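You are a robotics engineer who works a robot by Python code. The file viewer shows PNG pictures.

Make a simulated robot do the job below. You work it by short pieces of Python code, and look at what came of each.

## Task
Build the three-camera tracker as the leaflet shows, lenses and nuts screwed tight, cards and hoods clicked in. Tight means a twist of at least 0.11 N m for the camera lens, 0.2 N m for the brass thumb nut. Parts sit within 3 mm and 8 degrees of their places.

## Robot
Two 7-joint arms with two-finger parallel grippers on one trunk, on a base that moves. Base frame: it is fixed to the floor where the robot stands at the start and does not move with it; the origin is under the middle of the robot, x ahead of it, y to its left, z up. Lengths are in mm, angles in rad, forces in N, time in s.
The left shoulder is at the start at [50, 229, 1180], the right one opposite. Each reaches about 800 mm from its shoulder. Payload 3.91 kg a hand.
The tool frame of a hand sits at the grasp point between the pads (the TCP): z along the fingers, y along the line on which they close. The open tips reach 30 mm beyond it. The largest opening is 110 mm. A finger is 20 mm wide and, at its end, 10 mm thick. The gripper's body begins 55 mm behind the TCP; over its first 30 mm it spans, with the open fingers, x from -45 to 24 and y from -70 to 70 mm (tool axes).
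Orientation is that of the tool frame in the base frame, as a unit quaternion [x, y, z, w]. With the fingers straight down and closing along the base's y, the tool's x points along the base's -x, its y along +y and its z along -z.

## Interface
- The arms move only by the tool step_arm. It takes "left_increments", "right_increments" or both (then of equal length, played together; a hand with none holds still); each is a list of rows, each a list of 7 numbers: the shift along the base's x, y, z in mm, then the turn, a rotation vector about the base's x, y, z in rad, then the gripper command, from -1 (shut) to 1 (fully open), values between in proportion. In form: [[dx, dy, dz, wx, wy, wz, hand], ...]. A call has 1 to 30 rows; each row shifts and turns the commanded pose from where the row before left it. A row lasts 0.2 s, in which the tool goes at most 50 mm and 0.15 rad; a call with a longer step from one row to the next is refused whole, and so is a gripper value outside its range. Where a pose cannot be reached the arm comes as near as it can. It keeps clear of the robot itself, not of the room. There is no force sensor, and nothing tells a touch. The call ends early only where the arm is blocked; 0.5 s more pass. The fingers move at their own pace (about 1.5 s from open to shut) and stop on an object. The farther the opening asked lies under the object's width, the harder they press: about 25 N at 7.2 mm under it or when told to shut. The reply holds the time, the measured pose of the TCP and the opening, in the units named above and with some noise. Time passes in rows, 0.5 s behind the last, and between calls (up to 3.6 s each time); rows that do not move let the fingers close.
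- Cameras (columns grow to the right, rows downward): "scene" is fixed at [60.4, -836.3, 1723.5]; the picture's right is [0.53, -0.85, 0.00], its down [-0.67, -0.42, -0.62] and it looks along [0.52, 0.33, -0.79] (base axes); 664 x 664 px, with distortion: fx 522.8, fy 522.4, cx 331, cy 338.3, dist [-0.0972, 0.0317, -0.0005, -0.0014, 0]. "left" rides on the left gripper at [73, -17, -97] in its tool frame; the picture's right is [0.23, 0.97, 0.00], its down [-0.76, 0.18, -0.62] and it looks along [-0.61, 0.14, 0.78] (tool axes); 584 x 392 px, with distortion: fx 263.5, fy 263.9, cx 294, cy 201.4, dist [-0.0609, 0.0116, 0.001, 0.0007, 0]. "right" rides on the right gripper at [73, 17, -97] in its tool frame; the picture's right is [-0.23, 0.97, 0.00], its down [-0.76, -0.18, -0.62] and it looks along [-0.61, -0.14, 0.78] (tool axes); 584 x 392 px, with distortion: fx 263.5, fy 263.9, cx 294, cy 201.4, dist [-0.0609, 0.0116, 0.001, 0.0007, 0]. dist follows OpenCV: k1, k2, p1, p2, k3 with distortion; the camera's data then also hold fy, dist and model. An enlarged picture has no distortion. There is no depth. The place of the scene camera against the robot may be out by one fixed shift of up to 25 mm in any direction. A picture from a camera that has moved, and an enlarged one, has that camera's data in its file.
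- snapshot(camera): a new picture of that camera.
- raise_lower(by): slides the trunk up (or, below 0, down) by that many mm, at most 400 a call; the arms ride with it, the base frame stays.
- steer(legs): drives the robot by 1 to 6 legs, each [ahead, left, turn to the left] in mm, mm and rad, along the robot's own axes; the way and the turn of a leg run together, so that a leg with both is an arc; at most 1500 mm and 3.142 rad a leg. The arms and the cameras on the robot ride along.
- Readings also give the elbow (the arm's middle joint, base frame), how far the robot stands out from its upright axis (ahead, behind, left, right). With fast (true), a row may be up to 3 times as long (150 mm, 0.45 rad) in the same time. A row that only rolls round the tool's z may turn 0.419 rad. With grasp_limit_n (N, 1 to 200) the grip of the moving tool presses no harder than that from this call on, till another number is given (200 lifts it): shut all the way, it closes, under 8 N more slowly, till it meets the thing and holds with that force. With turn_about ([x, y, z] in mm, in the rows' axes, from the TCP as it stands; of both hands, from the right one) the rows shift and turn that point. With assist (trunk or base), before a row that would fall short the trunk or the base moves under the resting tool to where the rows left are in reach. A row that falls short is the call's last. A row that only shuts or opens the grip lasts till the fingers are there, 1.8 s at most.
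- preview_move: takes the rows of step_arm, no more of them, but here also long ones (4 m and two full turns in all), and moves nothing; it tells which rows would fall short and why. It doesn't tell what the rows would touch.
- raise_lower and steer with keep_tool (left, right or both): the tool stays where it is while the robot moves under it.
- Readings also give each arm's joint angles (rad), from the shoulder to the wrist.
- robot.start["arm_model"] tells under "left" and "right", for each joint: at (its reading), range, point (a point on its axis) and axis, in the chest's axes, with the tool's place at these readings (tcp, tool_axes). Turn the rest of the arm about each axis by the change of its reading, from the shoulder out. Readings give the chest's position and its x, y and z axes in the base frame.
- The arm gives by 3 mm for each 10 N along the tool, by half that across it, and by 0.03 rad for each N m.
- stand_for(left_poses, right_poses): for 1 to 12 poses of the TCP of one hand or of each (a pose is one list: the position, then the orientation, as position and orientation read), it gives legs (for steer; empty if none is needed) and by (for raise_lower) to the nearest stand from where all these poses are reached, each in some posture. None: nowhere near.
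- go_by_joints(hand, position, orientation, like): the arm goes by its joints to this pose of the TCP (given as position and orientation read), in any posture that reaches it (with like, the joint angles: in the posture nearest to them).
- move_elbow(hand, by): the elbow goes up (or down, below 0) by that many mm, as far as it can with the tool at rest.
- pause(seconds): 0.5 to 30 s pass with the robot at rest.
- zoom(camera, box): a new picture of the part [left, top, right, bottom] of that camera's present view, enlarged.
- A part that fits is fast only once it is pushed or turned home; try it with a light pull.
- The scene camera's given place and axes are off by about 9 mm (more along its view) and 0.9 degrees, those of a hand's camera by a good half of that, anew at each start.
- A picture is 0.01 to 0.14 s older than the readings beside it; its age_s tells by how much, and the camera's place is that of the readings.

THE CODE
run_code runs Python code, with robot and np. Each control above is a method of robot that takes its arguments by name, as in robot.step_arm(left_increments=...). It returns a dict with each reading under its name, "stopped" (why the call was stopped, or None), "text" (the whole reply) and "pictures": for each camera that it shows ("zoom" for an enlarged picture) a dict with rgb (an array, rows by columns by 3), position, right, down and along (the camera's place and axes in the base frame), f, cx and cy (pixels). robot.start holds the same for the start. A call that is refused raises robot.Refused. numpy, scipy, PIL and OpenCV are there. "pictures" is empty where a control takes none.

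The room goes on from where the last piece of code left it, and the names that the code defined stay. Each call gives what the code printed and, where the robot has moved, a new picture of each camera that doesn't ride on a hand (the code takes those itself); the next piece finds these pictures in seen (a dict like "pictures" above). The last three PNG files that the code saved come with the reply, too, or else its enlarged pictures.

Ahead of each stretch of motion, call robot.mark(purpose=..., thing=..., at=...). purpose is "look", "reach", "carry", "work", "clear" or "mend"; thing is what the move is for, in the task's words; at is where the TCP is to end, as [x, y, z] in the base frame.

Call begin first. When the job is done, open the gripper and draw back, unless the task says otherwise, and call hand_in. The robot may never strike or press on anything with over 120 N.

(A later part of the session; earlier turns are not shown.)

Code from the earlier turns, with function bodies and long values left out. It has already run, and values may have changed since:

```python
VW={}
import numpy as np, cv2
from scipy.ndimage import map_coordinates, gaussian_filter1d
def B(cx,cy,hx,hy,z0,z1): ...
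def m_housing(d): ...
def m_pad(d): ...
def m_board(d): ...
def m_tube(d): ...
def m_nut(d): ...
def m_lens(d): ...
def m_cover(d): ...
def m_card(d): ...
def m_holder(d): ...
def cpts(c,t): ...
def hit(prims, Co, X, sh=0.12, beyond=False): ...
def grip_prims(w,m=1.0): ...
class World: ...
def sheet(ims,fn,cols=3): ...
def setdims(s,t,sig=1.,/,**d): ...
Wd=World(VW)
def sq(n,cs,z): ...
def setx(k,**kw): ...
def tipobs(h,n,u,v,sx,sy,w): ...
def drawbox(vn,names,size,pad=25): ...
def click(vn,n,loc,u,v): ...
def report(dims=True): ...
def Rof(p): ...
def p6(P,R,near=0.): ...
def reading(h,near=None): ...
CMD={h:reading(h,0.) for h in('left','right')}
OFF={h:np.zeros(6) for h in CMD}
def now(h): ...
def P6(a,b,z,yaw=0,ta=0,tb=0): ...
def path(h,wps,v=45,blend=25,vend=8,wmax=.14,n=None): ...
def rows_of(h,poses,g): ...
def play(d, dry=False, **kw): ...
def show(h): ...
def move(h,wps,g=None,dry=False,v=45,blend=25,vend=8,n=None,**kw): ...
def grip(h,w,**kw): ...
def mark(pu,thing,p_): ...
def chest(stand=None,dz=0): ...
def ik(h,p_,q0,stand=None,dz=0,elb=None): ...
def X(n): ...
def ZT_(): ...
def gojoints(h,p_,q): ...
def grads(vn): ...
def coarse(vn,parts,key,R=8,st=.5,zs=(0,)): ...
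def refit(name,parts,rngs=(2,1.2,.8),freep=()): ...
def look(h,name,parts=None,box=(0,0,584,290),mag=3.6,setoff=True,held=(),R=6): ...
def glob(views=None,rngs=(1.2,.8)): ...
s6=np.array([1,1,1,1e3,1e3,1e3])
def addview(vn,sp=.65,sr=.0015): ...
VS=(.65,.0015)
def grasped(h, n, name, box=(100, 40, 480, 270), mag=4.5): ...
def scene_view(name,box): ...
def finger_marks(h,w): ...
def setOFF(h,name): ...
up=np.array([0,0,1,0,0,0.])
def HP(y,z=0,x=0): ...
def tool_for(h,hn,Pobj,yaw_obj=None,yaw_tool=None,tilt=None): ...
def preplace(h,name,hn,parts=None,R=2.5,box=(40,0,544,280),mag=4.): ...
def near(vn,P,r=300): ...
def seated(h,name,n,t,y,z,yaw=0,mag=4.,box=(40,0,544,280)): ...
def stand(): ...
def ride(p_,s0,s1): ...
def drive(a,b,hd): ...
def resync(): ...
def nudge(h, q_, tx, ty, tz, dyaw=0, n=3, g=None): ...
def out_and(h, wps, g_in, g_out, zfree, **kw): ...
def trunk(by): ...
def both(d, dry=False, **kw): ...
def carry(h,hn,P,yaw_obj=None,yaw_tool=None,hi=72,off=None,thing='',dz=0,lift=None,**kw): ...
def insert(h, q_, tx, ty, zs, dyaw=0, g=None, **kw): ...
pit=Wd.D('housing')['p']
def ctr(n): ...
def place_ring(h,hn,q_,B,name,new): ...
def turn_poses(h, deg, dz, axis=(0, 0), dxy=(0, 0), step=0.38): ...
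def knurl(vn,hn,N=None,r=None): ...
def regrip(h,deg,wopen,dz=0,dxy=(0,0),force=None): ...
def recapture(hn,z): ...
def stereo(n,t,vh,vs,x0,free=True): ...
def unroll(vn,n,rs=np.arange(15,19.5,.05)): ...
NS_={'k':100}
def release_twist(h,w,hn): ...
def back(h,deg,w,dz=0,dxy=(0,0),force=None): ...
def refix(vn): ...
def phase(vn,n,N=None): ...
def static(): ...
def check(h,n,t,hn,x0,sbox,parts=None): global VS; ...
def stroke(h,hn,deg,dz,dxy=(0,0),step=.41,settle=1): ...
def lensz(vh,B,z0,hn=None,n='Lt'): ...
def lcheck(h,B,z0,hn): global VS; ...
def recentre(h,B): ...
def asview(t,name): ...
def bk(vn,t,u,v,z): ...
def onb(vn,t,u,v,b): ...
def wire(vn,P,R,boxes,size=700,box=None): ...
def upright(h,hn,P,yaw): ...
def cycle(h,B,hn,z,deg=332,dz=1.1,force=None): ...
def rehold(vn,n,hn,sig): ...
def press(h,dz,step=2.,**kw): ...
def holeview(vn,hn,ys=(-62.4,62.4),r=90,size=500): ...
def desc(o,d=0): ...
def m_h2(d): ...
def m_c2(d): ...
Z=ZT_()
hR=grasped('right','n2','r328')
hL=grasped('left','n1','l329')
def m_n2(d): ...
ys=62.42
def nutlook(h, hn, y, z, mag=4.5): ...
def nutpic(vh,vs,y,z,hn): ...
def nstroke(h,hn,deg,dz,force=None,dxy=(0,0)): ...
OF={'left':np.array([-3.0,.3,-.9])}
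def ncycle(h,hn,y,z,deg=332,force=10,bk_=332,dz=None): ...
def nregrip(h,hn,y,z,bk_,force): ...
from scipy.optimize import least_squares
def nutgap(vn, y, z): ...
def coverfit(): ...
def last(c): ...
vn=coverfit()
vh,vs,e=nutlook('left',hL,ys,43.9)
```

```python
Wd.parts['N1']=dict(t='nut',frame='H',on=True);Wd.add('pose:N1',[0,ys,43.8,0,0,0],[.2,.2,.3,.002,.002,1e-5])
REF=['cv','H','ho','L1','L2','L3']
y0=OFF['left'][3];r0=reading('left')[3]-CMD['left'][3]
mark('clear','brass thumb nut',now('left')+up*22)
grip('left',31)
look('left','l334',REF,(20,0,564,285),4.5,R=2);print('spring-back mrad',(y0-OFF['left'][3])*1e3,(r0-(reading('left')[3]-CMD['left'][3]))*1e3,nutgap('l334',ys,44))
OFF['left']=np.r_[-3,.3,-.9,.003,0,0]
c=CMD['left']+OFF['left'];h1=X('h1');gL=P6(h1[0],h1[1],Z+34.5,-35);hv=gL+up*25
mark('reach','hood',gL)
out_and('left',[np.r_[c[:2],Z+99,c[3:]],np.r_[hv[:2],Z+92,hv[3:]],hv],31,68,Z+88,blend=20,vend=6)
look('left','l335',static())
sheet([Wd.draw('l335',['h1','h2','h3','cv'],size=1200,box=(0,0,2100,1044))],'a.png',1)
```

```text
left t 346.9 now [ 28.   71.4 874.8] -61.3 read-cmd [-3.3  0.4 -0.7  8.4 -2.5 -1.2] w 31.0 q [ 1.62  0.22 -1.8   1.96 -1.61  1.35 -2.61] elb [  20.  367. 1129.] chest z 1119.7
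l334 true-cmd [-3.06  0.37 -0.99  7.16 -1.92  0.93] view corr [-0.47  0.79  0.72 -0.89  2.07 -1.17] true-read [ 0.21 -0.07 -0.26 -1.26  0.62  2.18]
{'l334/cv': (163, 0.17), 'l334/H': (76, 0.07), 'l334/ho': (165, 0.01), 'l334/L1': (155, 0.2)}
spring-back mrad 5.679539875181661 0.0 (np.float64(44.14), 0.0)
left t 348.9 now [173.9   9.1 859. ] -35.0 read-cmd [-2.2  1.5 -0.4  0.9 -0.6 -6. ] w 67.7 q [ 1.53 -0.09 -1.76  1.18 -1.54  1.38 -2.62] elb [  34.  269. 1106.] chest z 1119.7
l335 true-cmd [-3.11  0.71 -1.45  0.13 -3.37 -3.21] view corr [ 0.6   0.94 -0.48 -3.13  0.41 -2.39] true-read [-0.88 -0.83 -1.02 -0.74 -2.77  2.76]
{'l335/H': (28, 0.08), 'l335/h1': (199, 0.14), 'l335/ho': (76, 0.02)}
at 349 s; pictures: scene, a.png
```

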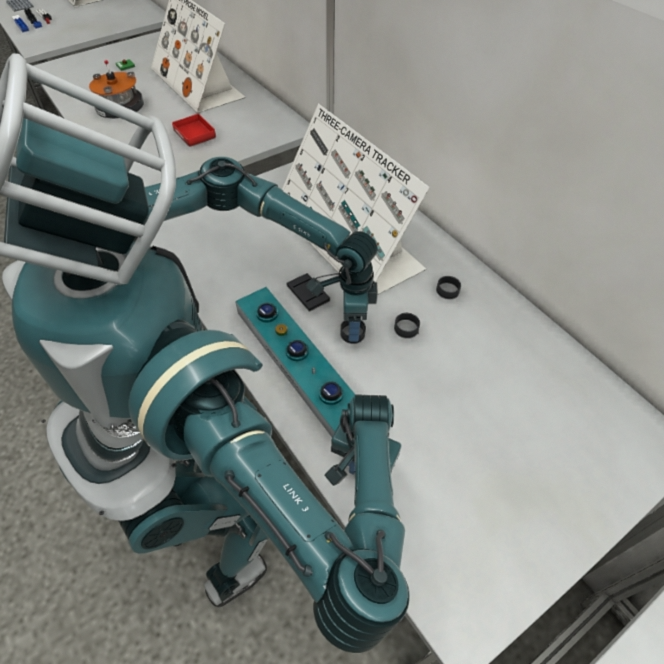

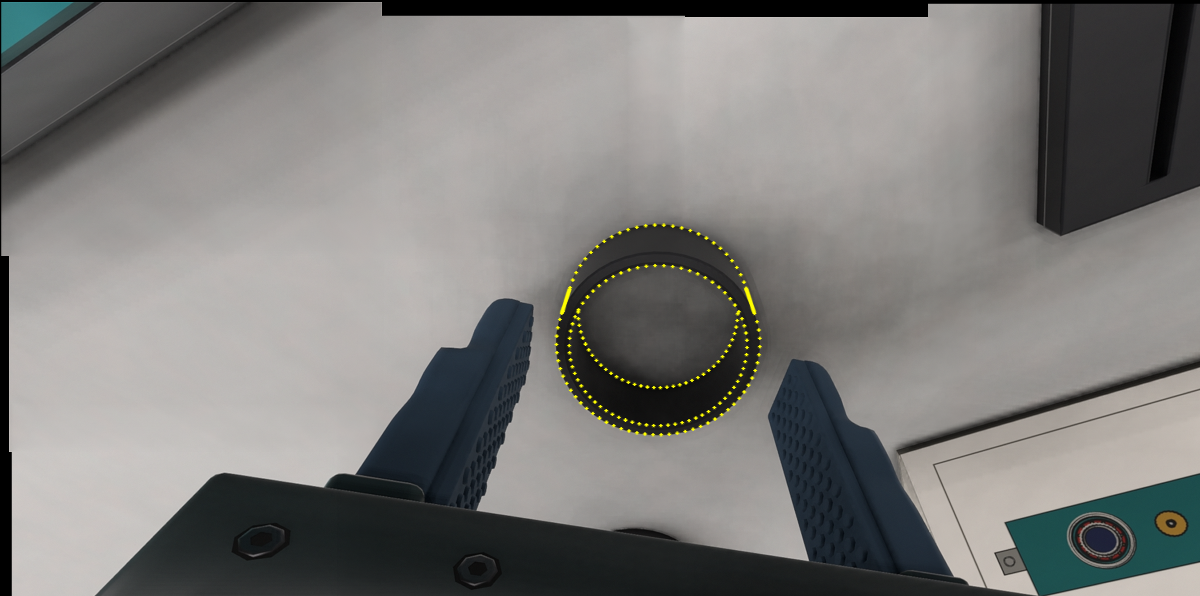

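```python
move('left',[gL],g=68,v=9,vend=3)
grip('left',0,grasp_limit_n=8)
hL=grasped('left','h1','l336')
sheet([Wd.draw('l336',['h1g'],size=700,pad=80,gain=1.5)],'a.png',1)
```

```text
left t 350.2 now [173.9   9.1 834. ] -35.0 read-cmd [-3.6  0.5 -0.5  6.9 -2.4 -3.8] w 67.7 q [ 1.49 -0.11 -1.79  1.16 -1.56  1.34 -2.61] elb [  29.  265. 1092.] chest z 1119.7
left t 351.6 now [173.9   9.1 834. ] -35.0 read-cmd [-3.4  0.7 -0.6  6.9 -2.4 -3.8] w 56.1 q [ 1.49 -0.11 -1.79  1.16 -1.56  1.34 -2.61] elb [  29.  265. 1092.] chest z 1119.7
l336 true-cmd [-3.18  0.63 -1.46  6.17 -1.43 -3.98] view corr [-0.68 -0.49 -0.32  0.01  1.69 -1.85] true-read [ 0.24 -0.06 -0.89 -0.78  0.94 -0.18]
{'l336/H': (14, 0.03), 'l336/ho': (64, 0.01), 'l336/h1g': (162, 0.08)}
held h1h [ -0.182  -0.051 -34.484  -1.087   4.083  -0.   ] moved by [-0.119 -0.062  0.     0.     0.     0.   ]
at 352 s; pictures: scene, a.png
```

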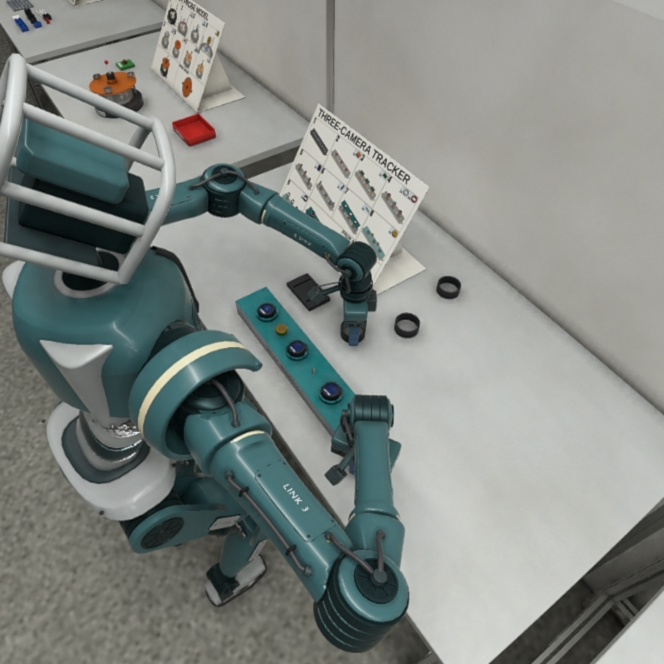

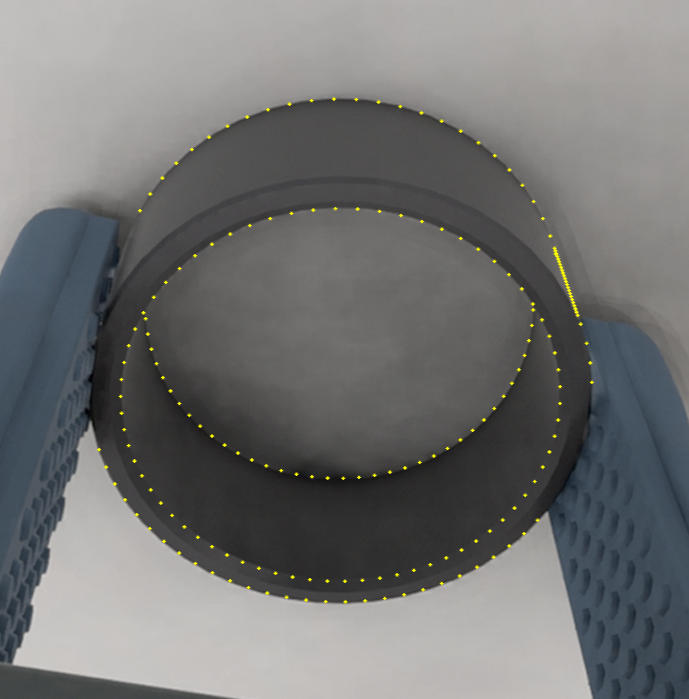

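```python
OFF['left']=np.r_[-3.1,.4,-1.1,.005,0,0];OFF['right']=np.r_[3.2,-1.8,-3.,.008,0,0]
cl=CMD['left']+OFF['left'];cr=CMD['right']+OFF['right']
def plans(yL,yR,yl=pit):
    pl=tool_for('left',hL,HP(yl,70),yaw_tool=np.radians(yL),tilt=[0,0]);pr=tool_for('right',hR,HP(-ys,60),yaw_tool=np.radians(yR),tilt=[0,0])
    wL=[cl+up*62,pl];wR=[cr+up*26,P6(22,-252,Z+86,32),P6(40,-180,Z+105,52),pr+up*12,pr]
    return wL,wR
for yL,yR in((-65,80),):
    wL,wR=plans(yL,yR)
    a=path('left',wL,blend=25,vend=6);b=path('right',wR,blend=22,vend=5,v=40)
    n=max(len(a),len(b));a=a+[a[-1]]*(n-len(a));b=b+[b[-1]]*(n-len(b))
    b=b+[b[-1]+[0,0,-14,-np.radians(x),0,0] for x in(0,40,80,120,160,200,240,280,310,325,332,338,344)]
    print(n,len(b));play({'left':(a,None),'right':(b,None)},True)
```

```text
12 25
preview 25 rows: every row is in reach
at 352 s; pictures: scene
```

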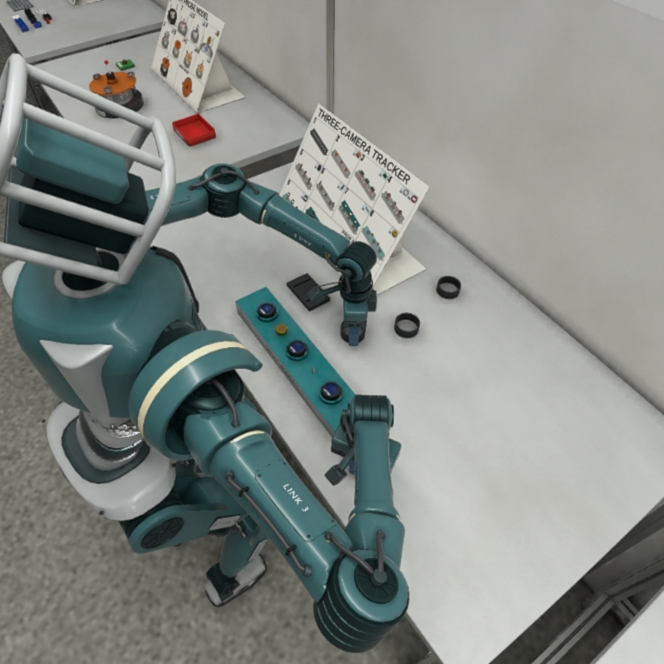

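```python
Wd.parts['h1']['on']=False
mark('carry','brass thumb nut',wR[-1]-up*12)
both({'left':(wL,None,dict(blend=25,vend=6)),'right':(wR,None,dict(blend=22,vend=5,v=40))})
vh,vs,e=nutlook('right',hR,-ys,60)
sheet([Wd.draw(vs,['Nt','H','cv'],size=700,box=near(vs,HP(-ys,60),260)),Wd.draw(vh,[hR,'cv','L3','L2'],size=700,box=near(vh,HP(-ys,60),560))],'a.png',2)
```

```text
preview 12 rows: every row is in reach
left t 354.4 now [ 28.2 133.4 904. ] -65.0 read-cmd [-4.2 -0.1 -0.5  2.1  0.9 -8.9] w 56.1 q [ 1.67  0.44 -1.76  2.1  -1.58  1.4  -2.76] elb [  -8.  424. 1146.] chest z 1121.2
right t 354.4 now [ 28.3 -54.  891.5] 80.0 read-cmd [ 4.  -1.1 -2.5  6.4  0.   0. ] w 25.0 q [ 1.48  0.8  -1.64  2.33 -1.7   1.52 -2.86] elb [  42. -356. 1101.] chest z 1121.2
r413 true-cmd [ 3.52 -1.95 -2.8   8.18 -2.1   0.26] view corr [ 1.42  2.16 -0.39 -1.46 -1.33  0.71] true-read [-0.5  -0.9  -0.27  1.83 -2.1   0.26]
{'r413/cv': (200, 0.17), 'r413/L2': (24, 0.09), 'r413/L3': (126, 0.14)}
Nt r413 s413 [  0.5  -62.4   60.83   0.5   -0.47   0.  ] 46 {'r413/Nt': (70, 0.16)}
in grip [  0.62  -0.11 -31.36] phase [(24, -3.0, 28), (24, -3.2, 27)]
at 354 s; pictures: scene, a.png
```

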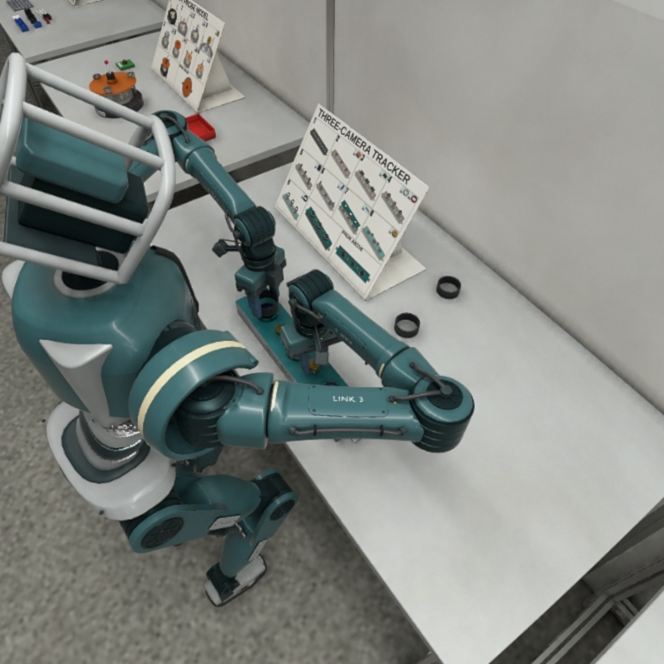

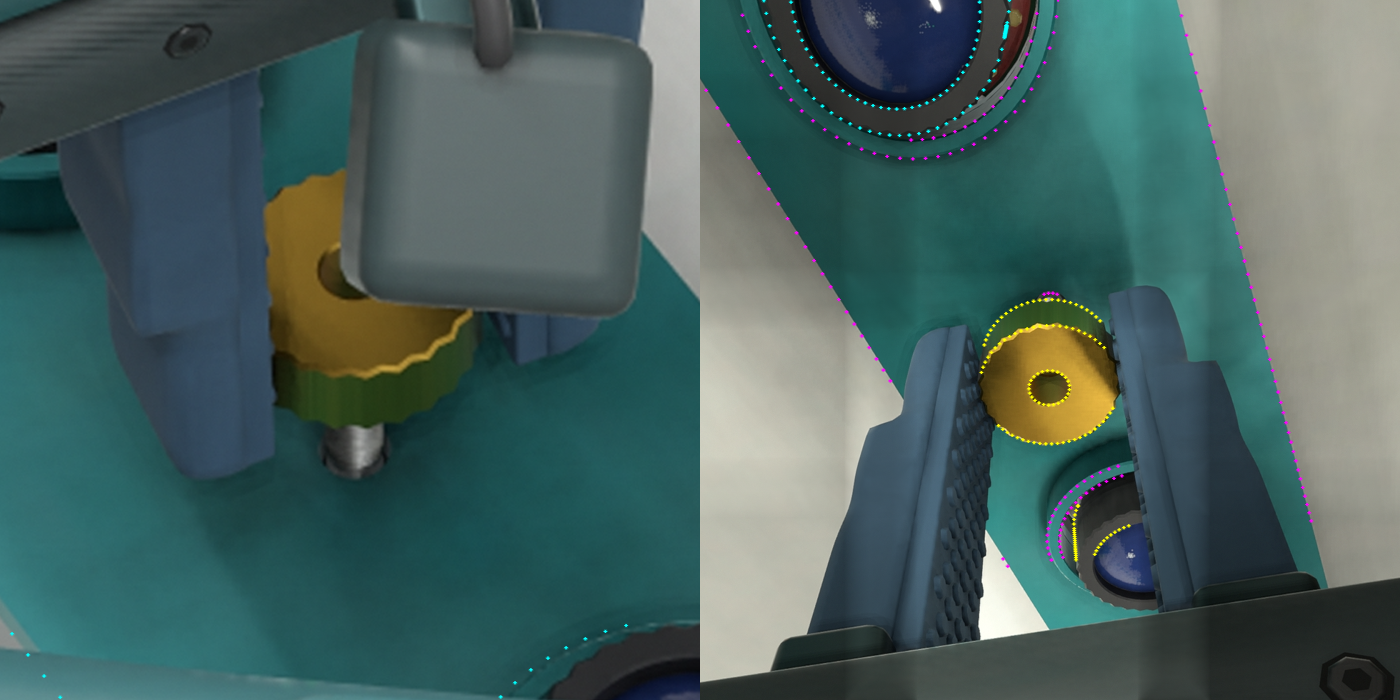

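```python
VW[vs]['grips']=[]
Wd.add('pose:Nt',[.55,-62.1,60.3,0,0,0],[.6,.6,1,.003,.003,1e-5])
for rng in(.9,.6,.5):
    for vn in(vh,vs): Wd.measure(vn,'Nt',rng,occ=['H'])
    Wd.solve(free=['pose:Nt'],keys=[(vh,'Nt'),(vs,'Nt')],it=2,cs=rng*.5)
e=Wd.x['pose:Nt'].copy();print(e[:3],Wd.stat([(vh,'Nt'),(vs,'Nt')]))
im0=Wd.draw(vs,['Nt','H'],size=600,box=near(vs,HP(-ys,60),260))
assert abs(e[0]-.55)<.5 and abs(e[1]+62.1)<.6
q_=np.array([e[0]*.8,-ys+(e[1]+ys)*.8,e[2],0,0,0])
mark('work','brass thumb nut',now('right')-up*16)
insert('right',q_,0,-ys,[59,57.3,55.5,53,50.5,48.5,47,46.2])
vh,vs,e=nutlook('right',hR,-ys,47.9);print(nutgap(vh,-ys,48))
sheet([im0]+nutpic(vh,vs,-ys,e[2],hR),'a.png',3)
```

```text
[  0.675 -62.19   60.501] {'r413/Nt': (71, 0.14), 's413/Nt': (60, 0.22)}
right t 356.1 now [ 28.1 -54.4 877.4] 80.0 read-cmd [ 4.1 -1.8 -0.1  4.6 -1.2 -1.6] w 25.0 q [ 1.45  0.8  -1.66  2.33 -1.75  1.5  -2.86] elb [  39. -352. 1093.] chest z 1121.4
r414 true-cmd [ 3.47 -1.59 -1.18  5.49 -0.13 -1.79] view corr [-0.39 -0.34  0.98 -0.2   0.1   1.1 ] true-read [-0.64  0.24 -1.06  0.91  1.1  -0.22]
{'r414/cv': (176, 0.04), 'r414/L3': (126, 0.14)}
Nt r414 s414 [  0.05 -62.15  47.92   0.34  -0.29   0.  ] 46 {'r414/Nt': (71, 0.14)}
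in grip [  0.64  -0.18 -31.6 ] phase [(24, -2.6, 27), (24, -3.2, 28)]
(np.float64(48.14), -0.01)
at 356 s; pictures: scene, a.png
```

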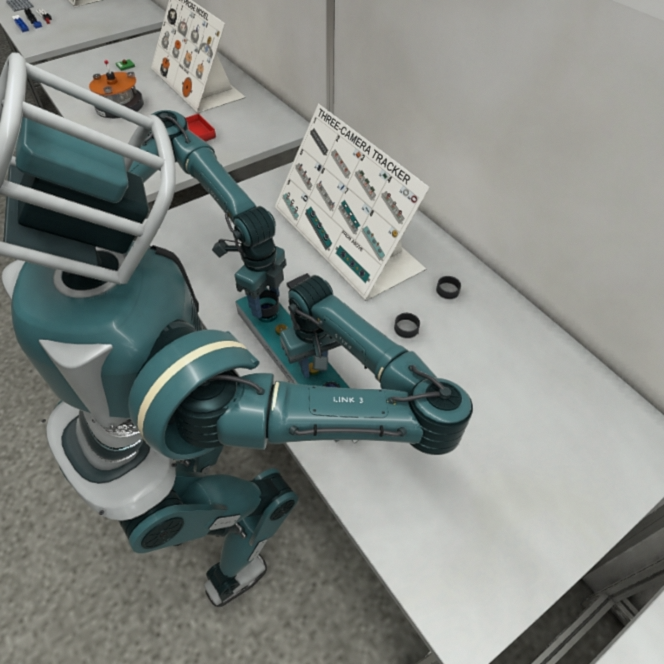

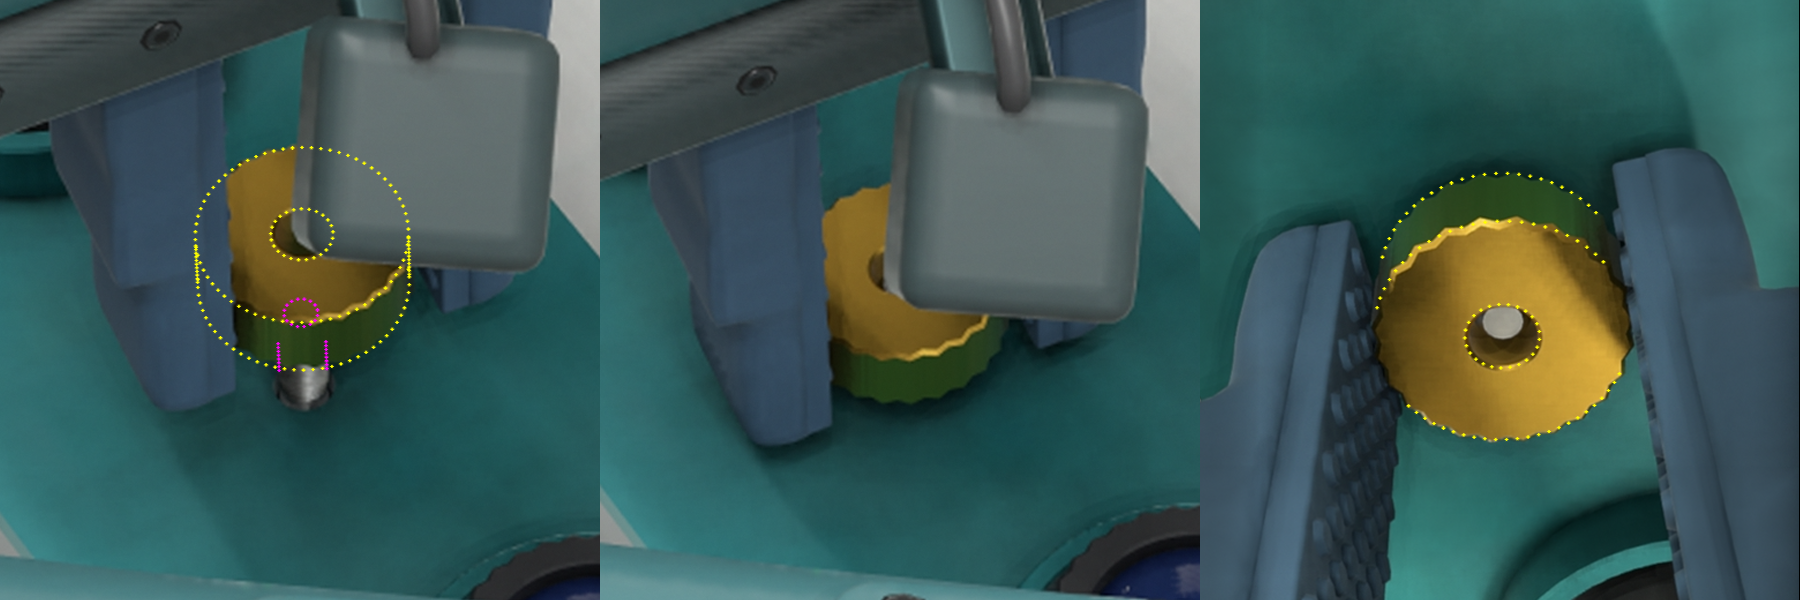

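```python
Wd.x['pose:'+hR][:2]=[.5,0]
nstroke('right',hR,335,.5,10)
vh,vs,e=nutlook('right',hR,-ys,47);print(nutgap(vh,-ys,47))
sheet(nutpic(vh,vs,-ys,e[2],hR),'a.png',2)
```

```text
preview 16 rows: every row is in reach
right t 359.7 now [ 28.3 -54.  878.5] -255.1 read-cmd [ 3.  -0.6 -2.5  7.   5.4 -2.6] w 25.0 q [ 1.12  0.78 -1.31  2.33 -1.84  1.73  2.93] elb [  23. -350. 1024.] chest z 1118.8
r415 true-cmd [ 3.89 -1.64 -2.22 15.39  3.44 -2.76] view corr [ 0.29  0.09 -0.2   0.38  1.41  6.42] true-read [ 0.88 -1.05  0.31  8.43 -1.97 -0.16]
{'r415/cv': (169, 0.22), 'r415/H': (11, 0.28), 'r415/L3': (91, 0.15)}
Nt r415 s415 [  0.25 -61.64  46.15  -1.8   -0.27   0.  ] 64 {'r415/Nt': (73, 0.17), 's415/Nt': (30, 0.17)}
in grip [  1.05  -0.11 -31.84] phase [(24, -1.0, 29), (24, -0.5, 26)]
(np.float64(47.25), -0.0)
at 360 s; pictures: scene, a.png
```

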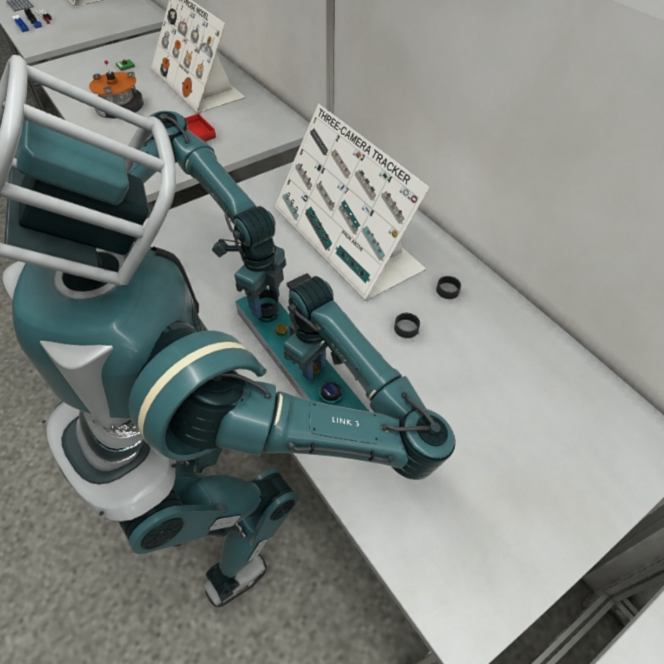

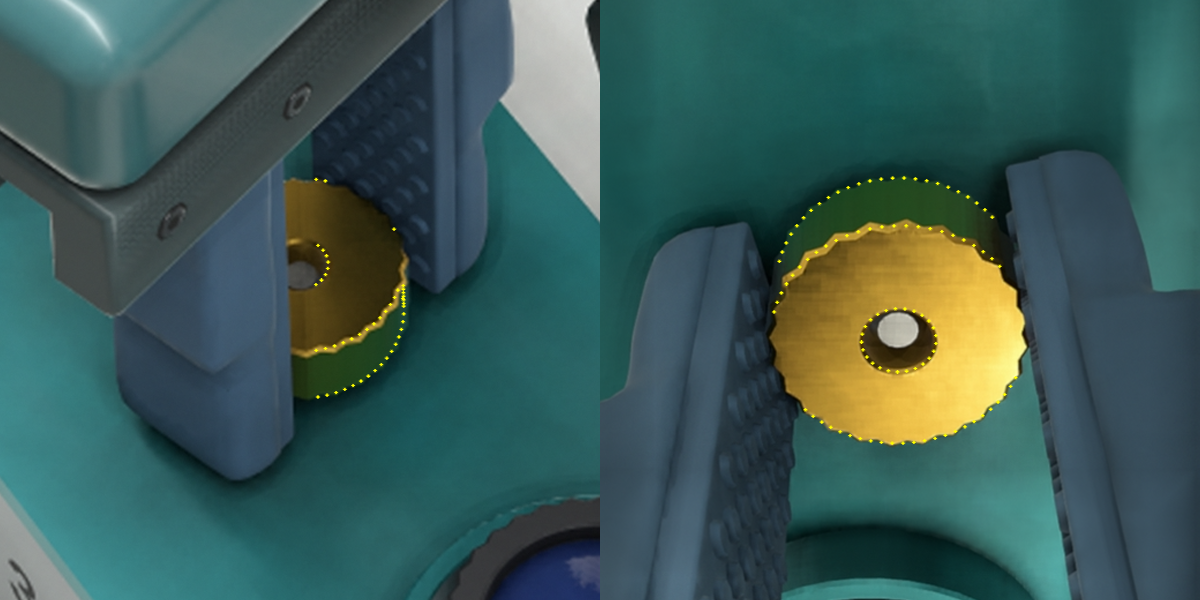

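```python
OF['right']=np.array([3.5,-1.7,-2.7])
vh,vs,e=ncycle('right',hR,-ys,46.9,335,10,335);g1=nutgap(vh,-ys,46);print(g1)
assert abs(g1[0]-46.3)<.35
vh,vs,e=ncycle('right',hR,-ys,46.0,335,10,335);print(nutgap(vh,-ys,45))
sheet(nutpic(vh,vs,-ys,e[2],hR),'a.png',2)
```

```text
preview 18 rows: every row is in reach
right t 364.4 now [ 28.8 -53.6 878.4] 80.4 read-cmd [ 3.4 -2.  -1.2  8.1  4.7 -3.7] w 25.0 q [ 1.45  0.8  -1.66  2.33 -1.75  1.5  -2.86] elb [  42. -352. 1093.] chest z 1121.1
preview 16 rows: every row is in reach
right t 368.0 now [ 28.8 -53.6 877.5] -254.6 read-cmd [ 3.1 -0.8 -1.4  9.8  6.3 -0.8] w 24.8 q [ 1.13  0.78 -1.31  2.33 -1.84  1.73  2.93] elb [  25. -353. 1021.] chest z 1118.6
r416 true-cmd [ 3.89 -1.75 -2.25 16.29  4.91 -0.33] view corr [ 0.03  0.08  0.62 -0.82  0.57  7.19] true-read [ 0.78 -0.91 -0.85  6.52 -1.36  0.46]
{'r416/cv': (170, 0.22), 'r416/H': (12, 0.3), 'r416/L3': (91, 0.14)}
Nt r416 s416 [  0.28 -61.71  45.43  -1.39   0.03   0.  ] 65 {'r416/Nt': (71, 0.17), 's416/Nt': (34, 0.16)}
in grip [  0.62  -0.05 -32.49] phase [(24, -1.3, 28), (24, -0.5, 26)]
(np.float64(46.35), 0.02)
preview 18 rows: every row is in reach
right t 372.9 now [ 28.8 -53.7 877.5] 80.5 read-cmd [ 2.8 -1.9 -2.7 10.8  2.8  0.3] w 25.1 q [ 1.47  0.8  -1.66  2.33 -1.74  1.49 -2.87] elb [  40. -354. 1090.] chest z 1117.6
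preview 16 rows: every row is in reach
right t 376.5 now [ 28.8 -53.7 876.5] -254.5 read-cmd [ 3.2 -0.4 -2.1  7.   8.   2.8] w 24.7 q [ 1.12  0.78 -1.31  2.33 -1.84  1.73  2.92] elb [  23. -353. 1021.] chest z 1119.0
r417 true-cmd [ 3.7  -1.38 -2.98 14.73  5.35  2.93] view corr [0.44 1.1  0.48 0.95 0.7  7.44] true-read [ 0.48 -1.02 -0.89  7.78 -2.66  0.12]
{'r417/cv': (169, 0.19), 'r417/H': (16, 0.17), 'r417/L3': (88, 0.15)}
Nt r417 s417 [  0.23 -61.86  44.35  -0.1    0.06   0.  ] 66 {'r417/Nt': (70, 0.14), 's417/Nt': (33, 0.16)}
in grip [  0.04  -0.13 -31.94] phase [(24, -0.8, 28), (24, -1.0, 29)]
(np.float64(45.43), -0.0)
at 376 s; pictures: scene, a.png
```

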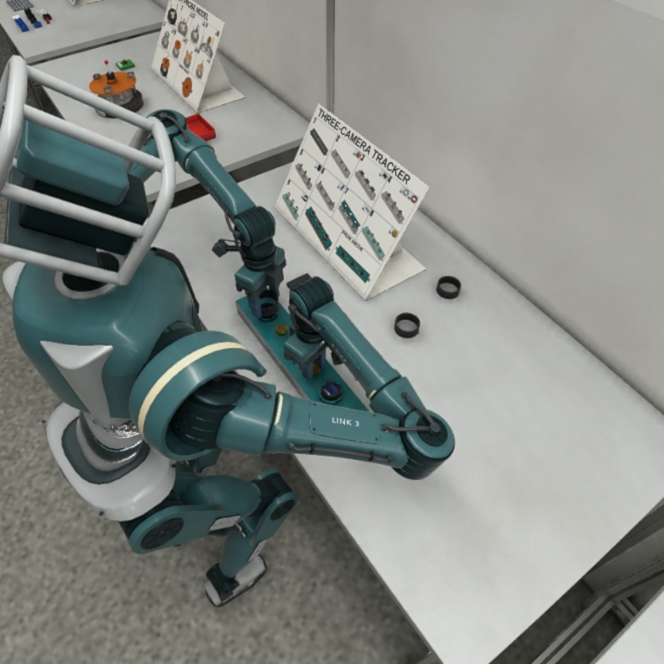

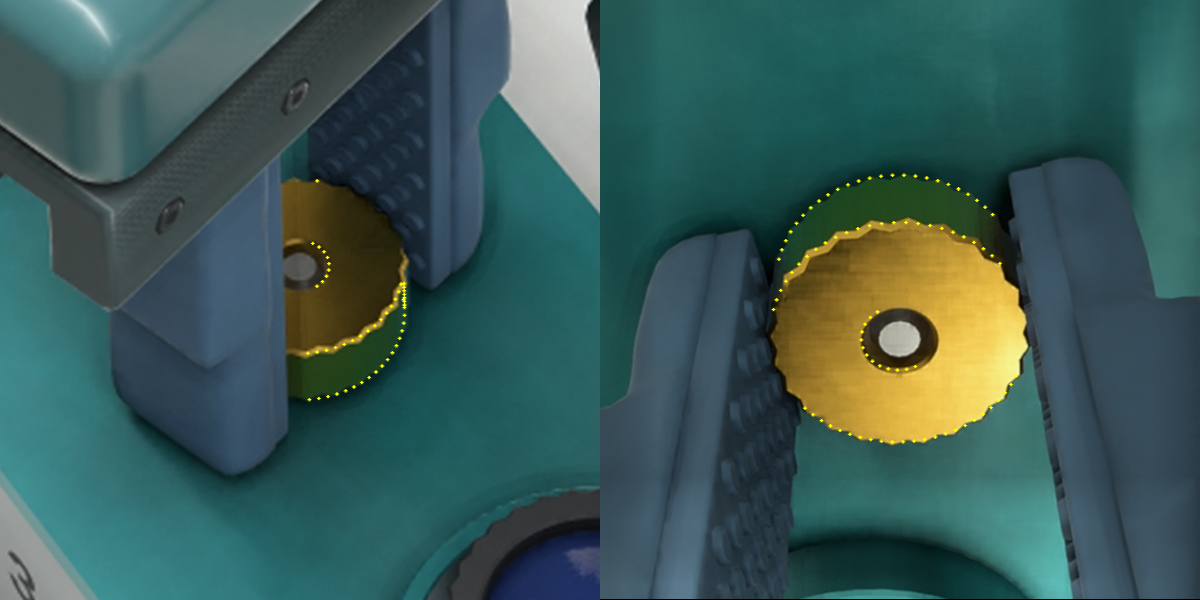

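```python
vh,vs,e=ncycle('right',hR,-ys,45.1,335,10,335);g1=nutgap(vh,-ys,44.5);print(g1)
assert abs(g1[0]-44.5)<.3
vh0,vs0,e=nregrip('right',hR,-ys,44.2,270,25)
Wd.x['pose:'+hR][:2]=0
nstroke('right',hR,195,.35)
vh,vs,e=nutlook('right',hR,-ys,43.8);print(nutgap(vh0,-ys,44.5),nutgap(vh,-ys,44))
sheet(nutpic(vh,vs,-ys,e[2],hR),'a.png',2)
```

```text
preview 18 rows: every row is in reach
right t 381.2 now [ 28.6 -53.3 875.8] 80.4 read-cmd [ 4.  -2.8 -4.5  6.4  5.6  0.7] w 25.2 q [ 1.45  0.8  -1.67  2.33 -1.75  1.49 -2.87] elb [  42. -353. 1092.] chest z 1121.1
preview 16 rows: every row is in reach
right t 384.8 now [ 28.6 -53.3 874.9] -254.6 read-cmd [ 3.3 -0.9 -2.9  4.1  1.9 -5.3] w 24.7 q [ 1.12  0.78 -1.31  2.33 -1.86  1.73  2.93] elb [  20. -353. 1021.] chest z 1119.5
r418 true-cmd [ 3.4  -1.72 -3.45  6.32  2.08 -4.25] view corr [ 0.02  1.15  0.11 -1.19  0.28  0.72] true-read [ 0.07 -0.87 -0.56  2.19  0.21  1.09]
{'r418/cv': (168, 0.17), 'r418/H': (16, 0.07), 'r418/L3': (90, 0.17)}
Nt r418 s418 [  0.09 -62.13  43.85   0.23  -0.04   0.  ] 68 {'r418/Nt': (71, 0.15), 's418/Nt': (30, 0.18)}
in grip [  0.22  -0.11 -31.07] phase [(24, -0.7, 28), (24, -0.4, 29)]
(np.float64(44.5), 0.0)
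preview 15 rows: every row is in reach
right t 388.8 now [ 28.3 -53.7 874.5] 14.9 read-cmd [ 2.1 -2.  -3.   9.7  3.8  1.3] w 24.5 q [ 1.41  0.8  -1.62  2.33 -1.76  1.52 -1.74] elb [  40. -355. 1081.] chest z 1118.0
r419 true-cmd [ 2.98 -1.81 -3.99  9.82  3.88 -1.42] view corr [ 0.13  1.45  0.69 -1.14  0.26 -0.39] true-read [ 0.91  0.14 -0.96  0.14  0.11 -2.75]
{'r419/cv': (322, 0.07), 'r419/H': (131, 0.02), 'r419/L2': (134, 0.16), 'r419/L3': (135, 0.17)}
Nt r419 s419 [  0.35 -62.37  43.97   1.14   0.12   0.  ] 65 {'r419/Nt': (69, 0.12), 's419/Nt': (27, 0.16)}
in grip [  0.81  -0.17 -30.44] phase [(24, -0.3, 27), (24, -1.5, 26)]
preview 10 rows: every row is in reach
right t 391.2 now [ 27.9 -53.8 873.6] -179.9 read-cmd [ 1.5 -1.8 -2.4 10.8 -0.4  2. ] w 24.8 q [ 1.2   0.79 -1.4   2.33 -1.82  1.67  1.64] elb [  27. -353. 1041.] chest z 1119.4
r420 true-cmd [ 2.77 -1.7  -3.13 13.43  1.23 -4.03] view corr [ 0.94  1.05 -0.09  0.49 -7.07  3.28] true-read [ 1.23  0.05 -0.76  2.66  1.64 -5.99]
{'r420/cv': (337, 0.34), 'r420/H': (142, 0.18), 'r420/L1': (9, 0.16), 'r420/L2': (131, 0.16), 'r420/L3': (132, 0.17)}
Nt r420 s420 [ -0.15 -62.15  43.22  -0.16   1.38   0.  ] 68 {'r420/Nt': (72, 0.2), 's420/Nt': (31, 0.12)}
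in grip [ -0.45  -0.23 -31.69] phase [(24, 6.3, 26), (24, 5.4, 28)]
(np.float64(44.52), 0.0) (np.float64(44.11), 0.07)
at 391 s; pictures: scene, a.png
```

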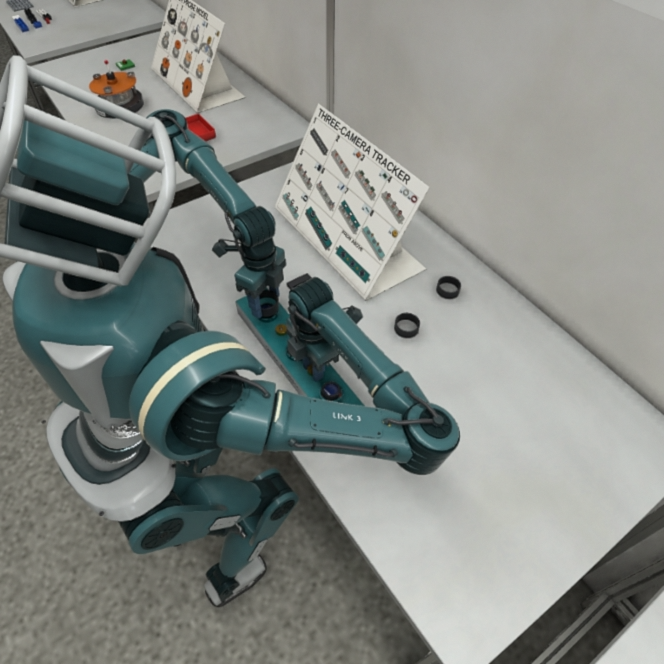

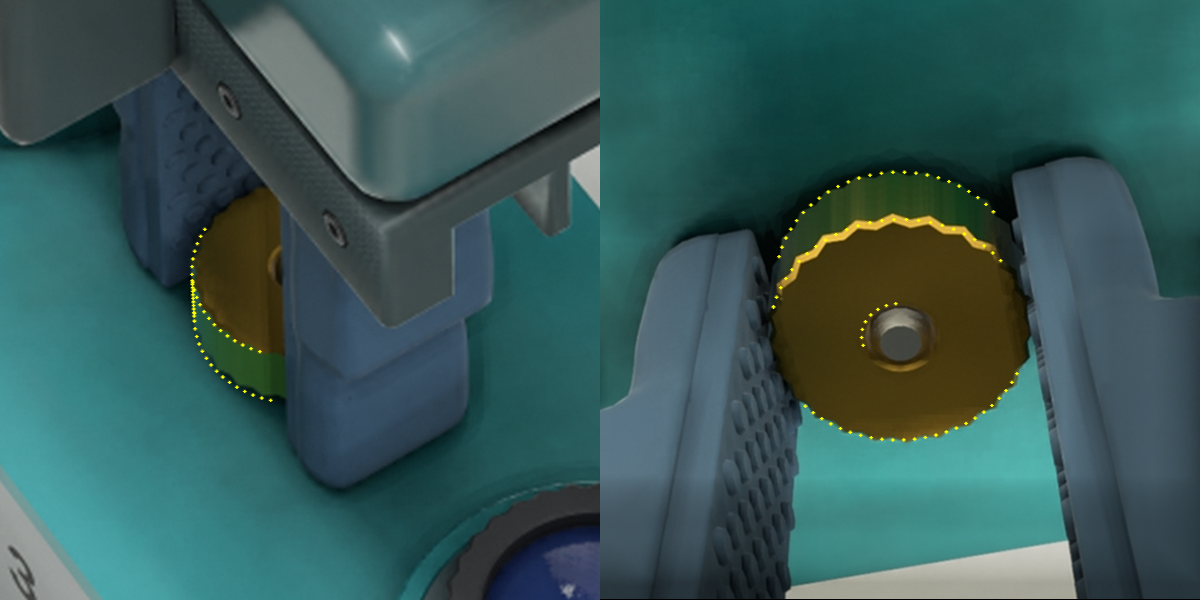

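```python
Wd.parts['N2']=dict(t='nut',frame='H',on=True);Wd.add('pose:N2',[0,-ys,43.8,0,0,0],[.2,.2,.3,.002,.002,1e-5])
y0=OFF['right'][3]
mark('clear','brass thumb nut',now('right')+up*22)
grip('right',31)
look('right','r337',REF,(20,0,564,285),4.5,R=2);print('spring-back mrad',(y0-OFF['right'][3])*1e3,nutgap('r337',-ys,44))
vn=coverfit()
def ccol(i): P,R=Wd.ppose('cv');return P+R@np.array([0,i*Wd.D('cover')['p'],0])
def colH(i): PH,RH=Wd.ppose('H');return RH.T@(ccol(i)-PH)
print([colH(i).round(2) for i in(-1,0,1)])
q_=preplace('left','l338',hL,parts=REF+['N1'],box=(0,0,584,290))
sheet([Wd.draw('l338',['cv',hL,'L1','N1'],size=900,box=near('l338',HP(pit,60),600))],'a.png',1)
```

```text
right t 391.8 now [ 27.7 -53.7 874.4] -179.7 read-cmd [ 1.7 -2.  -2.4  8.8 -0.4  2. ] w 30.8 q [ 1.2   0.79 -1.4   2.33 -1.82  1.67  1.64] elb [  27. -353. 1041.] chest z 1119.4
r337 true-cmd [ 2.81 -2.08 -3.22  8.16  0.99 -4.37] view corr [ 0.97  0.89 -0.15  0.63 -7.19 -1.31] true-read [ 1.15 -0.05 -0.84 -0.65  1.41 -6.33]
{'r337/cv': (330, 0.34), 'r337/H': (142, 0.17), 'r337/L1': (9, 0.1), 'r337/L2': (112, 0.14), 'r337/L3': (131, 0.18)}
spring-back mrad 5.2641516705098645 (np.float64(44.1), 0.11)
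cover [27.99  7.98 39.98 -0.25  0.17 -3.18] housing [28.27  8.76  0.    0.    0.    1.76] {'s421/cv': (349, 0.18)}
[array([  -0.9 , -125.76,   40.01]), array([-0.28, -0.78, 39.98]), array([  0.34, 124.2 ,  39.94])]
l338 true-cmd [-3.28 -1.09 -1.23  1.59  2.73 -3.64] view corr [ 0.76  0.09  0.19  0.46 -0.8  -0.93] true-read [ 1.15 -0.78 -0.72 -0.53  0.41  1.52]
{'l338/cv': (123, 0.19), 'l338/H': (56, 0.16), 'l338/ho': (166, 0.03), 'l338/L1': (81, 0.14), 'l338/N1': (24, 0.19)}
held change [ 0.01  0.02  0.16  1.32 -3.36  0.  ] {'l338/h1h': (177, 0.05)} | in housing frame [ -0.04 123.37  70.03] yaw -65.3 tilt [ 3.5 -3.6]
at 392 s; pictures: scene, a.png
```

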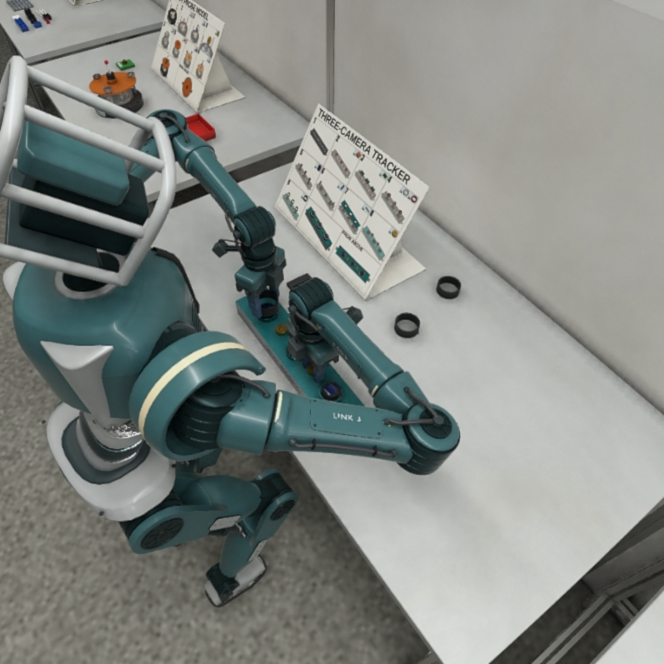

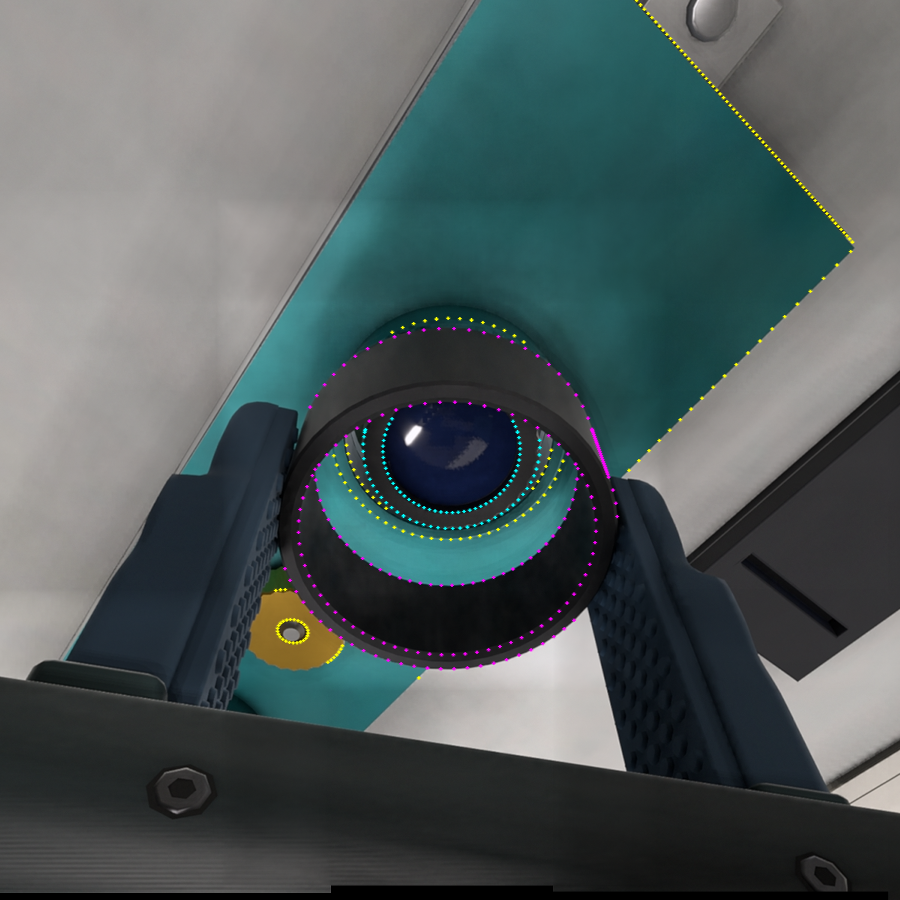

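```python
OFF['right']=np.r_[3.2,-1.8,-3.,.008,0,0]
c=CMD['right']+OFF['right'];h2=X('h2');gR=P6(h2[0],h2[1],Z+34.5,-180);hv=gR+up*25
RH=Wd.ppose('H')[1];t=colH(1);d=RH@np.array([t[0]-q_[0],t[1]-q_[1],0])*.85
pl=CMD['left']+OFF['left']+[d[0],d[1],56-q_[2],0,0,0]
mark('reach','hood',gR)
both({'right':([np.r_[c[:2],Z+98,c[3:]],np.r_[hv[:2],Z+92,hv[3:]],hv],(31,68,Z+88),dict(blend=20,vend=6)),'left':([pl],None,dict(v=3,vend=1.5))})
look('right','r339',static())
def hoodlook(h,hn,i,mag=4.5):
    global VS
    NS_['k']+=1;vn=h[0]+str(NS_['k']);q_=preplace(h,vn,hn,parts=['cv'],box=(20,0,564,285),mag=mag,R=2)
    t=colH(i);print('off the collar',(q_[:2]-t[:2]).round(2),'z',q_[2].round(2));return vn,q_,t
vn,q_,t=hoodlook('left',hL,1)
sheet([Wd.draw(vn,['cv',hL],size=900,box=near(vn,HP(pit,60),420),gain=1.3),Wd.draw('r339',['h2','h3','cv'],size=900,box=(400,0,1700,1044))],'a.png',2)
```

```text
preview 10 rows: every row is in reach
right t 394.2 now [283.8 -47.3 859. ] -180.0 read-cmd [ 1.9 -1.  -2.   8.8 -0.4  2. ] w 67.6 q [ 1.32  0.48 -1.37  1.23 -1.8   1.57  0.87] elb [  76. -265. 1056.] chest z 1120.8
left t 394.2 now [ 28.3 132.6 889.9] -65.2 read-cmd [-3.7  0.9 -1.5  2.1  2.3 -5.2] w 56.1 q [ 1.66  0.43 -1.8   2.1  -1.6   1.37 -2.76] elb [ -10.  426. 1142.] chest z 1120.8
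r339 true-cmd [ 2.88 -2.13 -2.97  8.33 -0.01  2.65] view corr [ 0.16  1.35  0.38 -0.27 -1.12  0.5 ] true-read [ 1.   -1.14 -0.94 -0.48  0.4   0.7 ]
{'r339/h2': (209, 0.09)}
l422 true-cmd [-3.35 -0.25 -1.43  1.86  1.93 -4.21] view corr [ 0.36  0.66  0.34 -1.54  0.43 -0.3 ] true-read [ 0.37 -1.11  0.05 -0.25 -0.39  0.94]
{'l422/cv': (111, 0.11)}
held change [-0.   -0.    0.03 -1.23 -0.3   0.  ] {'l422/h1h': (177, 0.06)} | in housing frame [  0.23 124.89  55.83] yaw -65.28 tilt [ 1.9 -3.1]
off the collar [-0.11  0.69] z 55.83
at 394 s; pictures: scene, a.png
```

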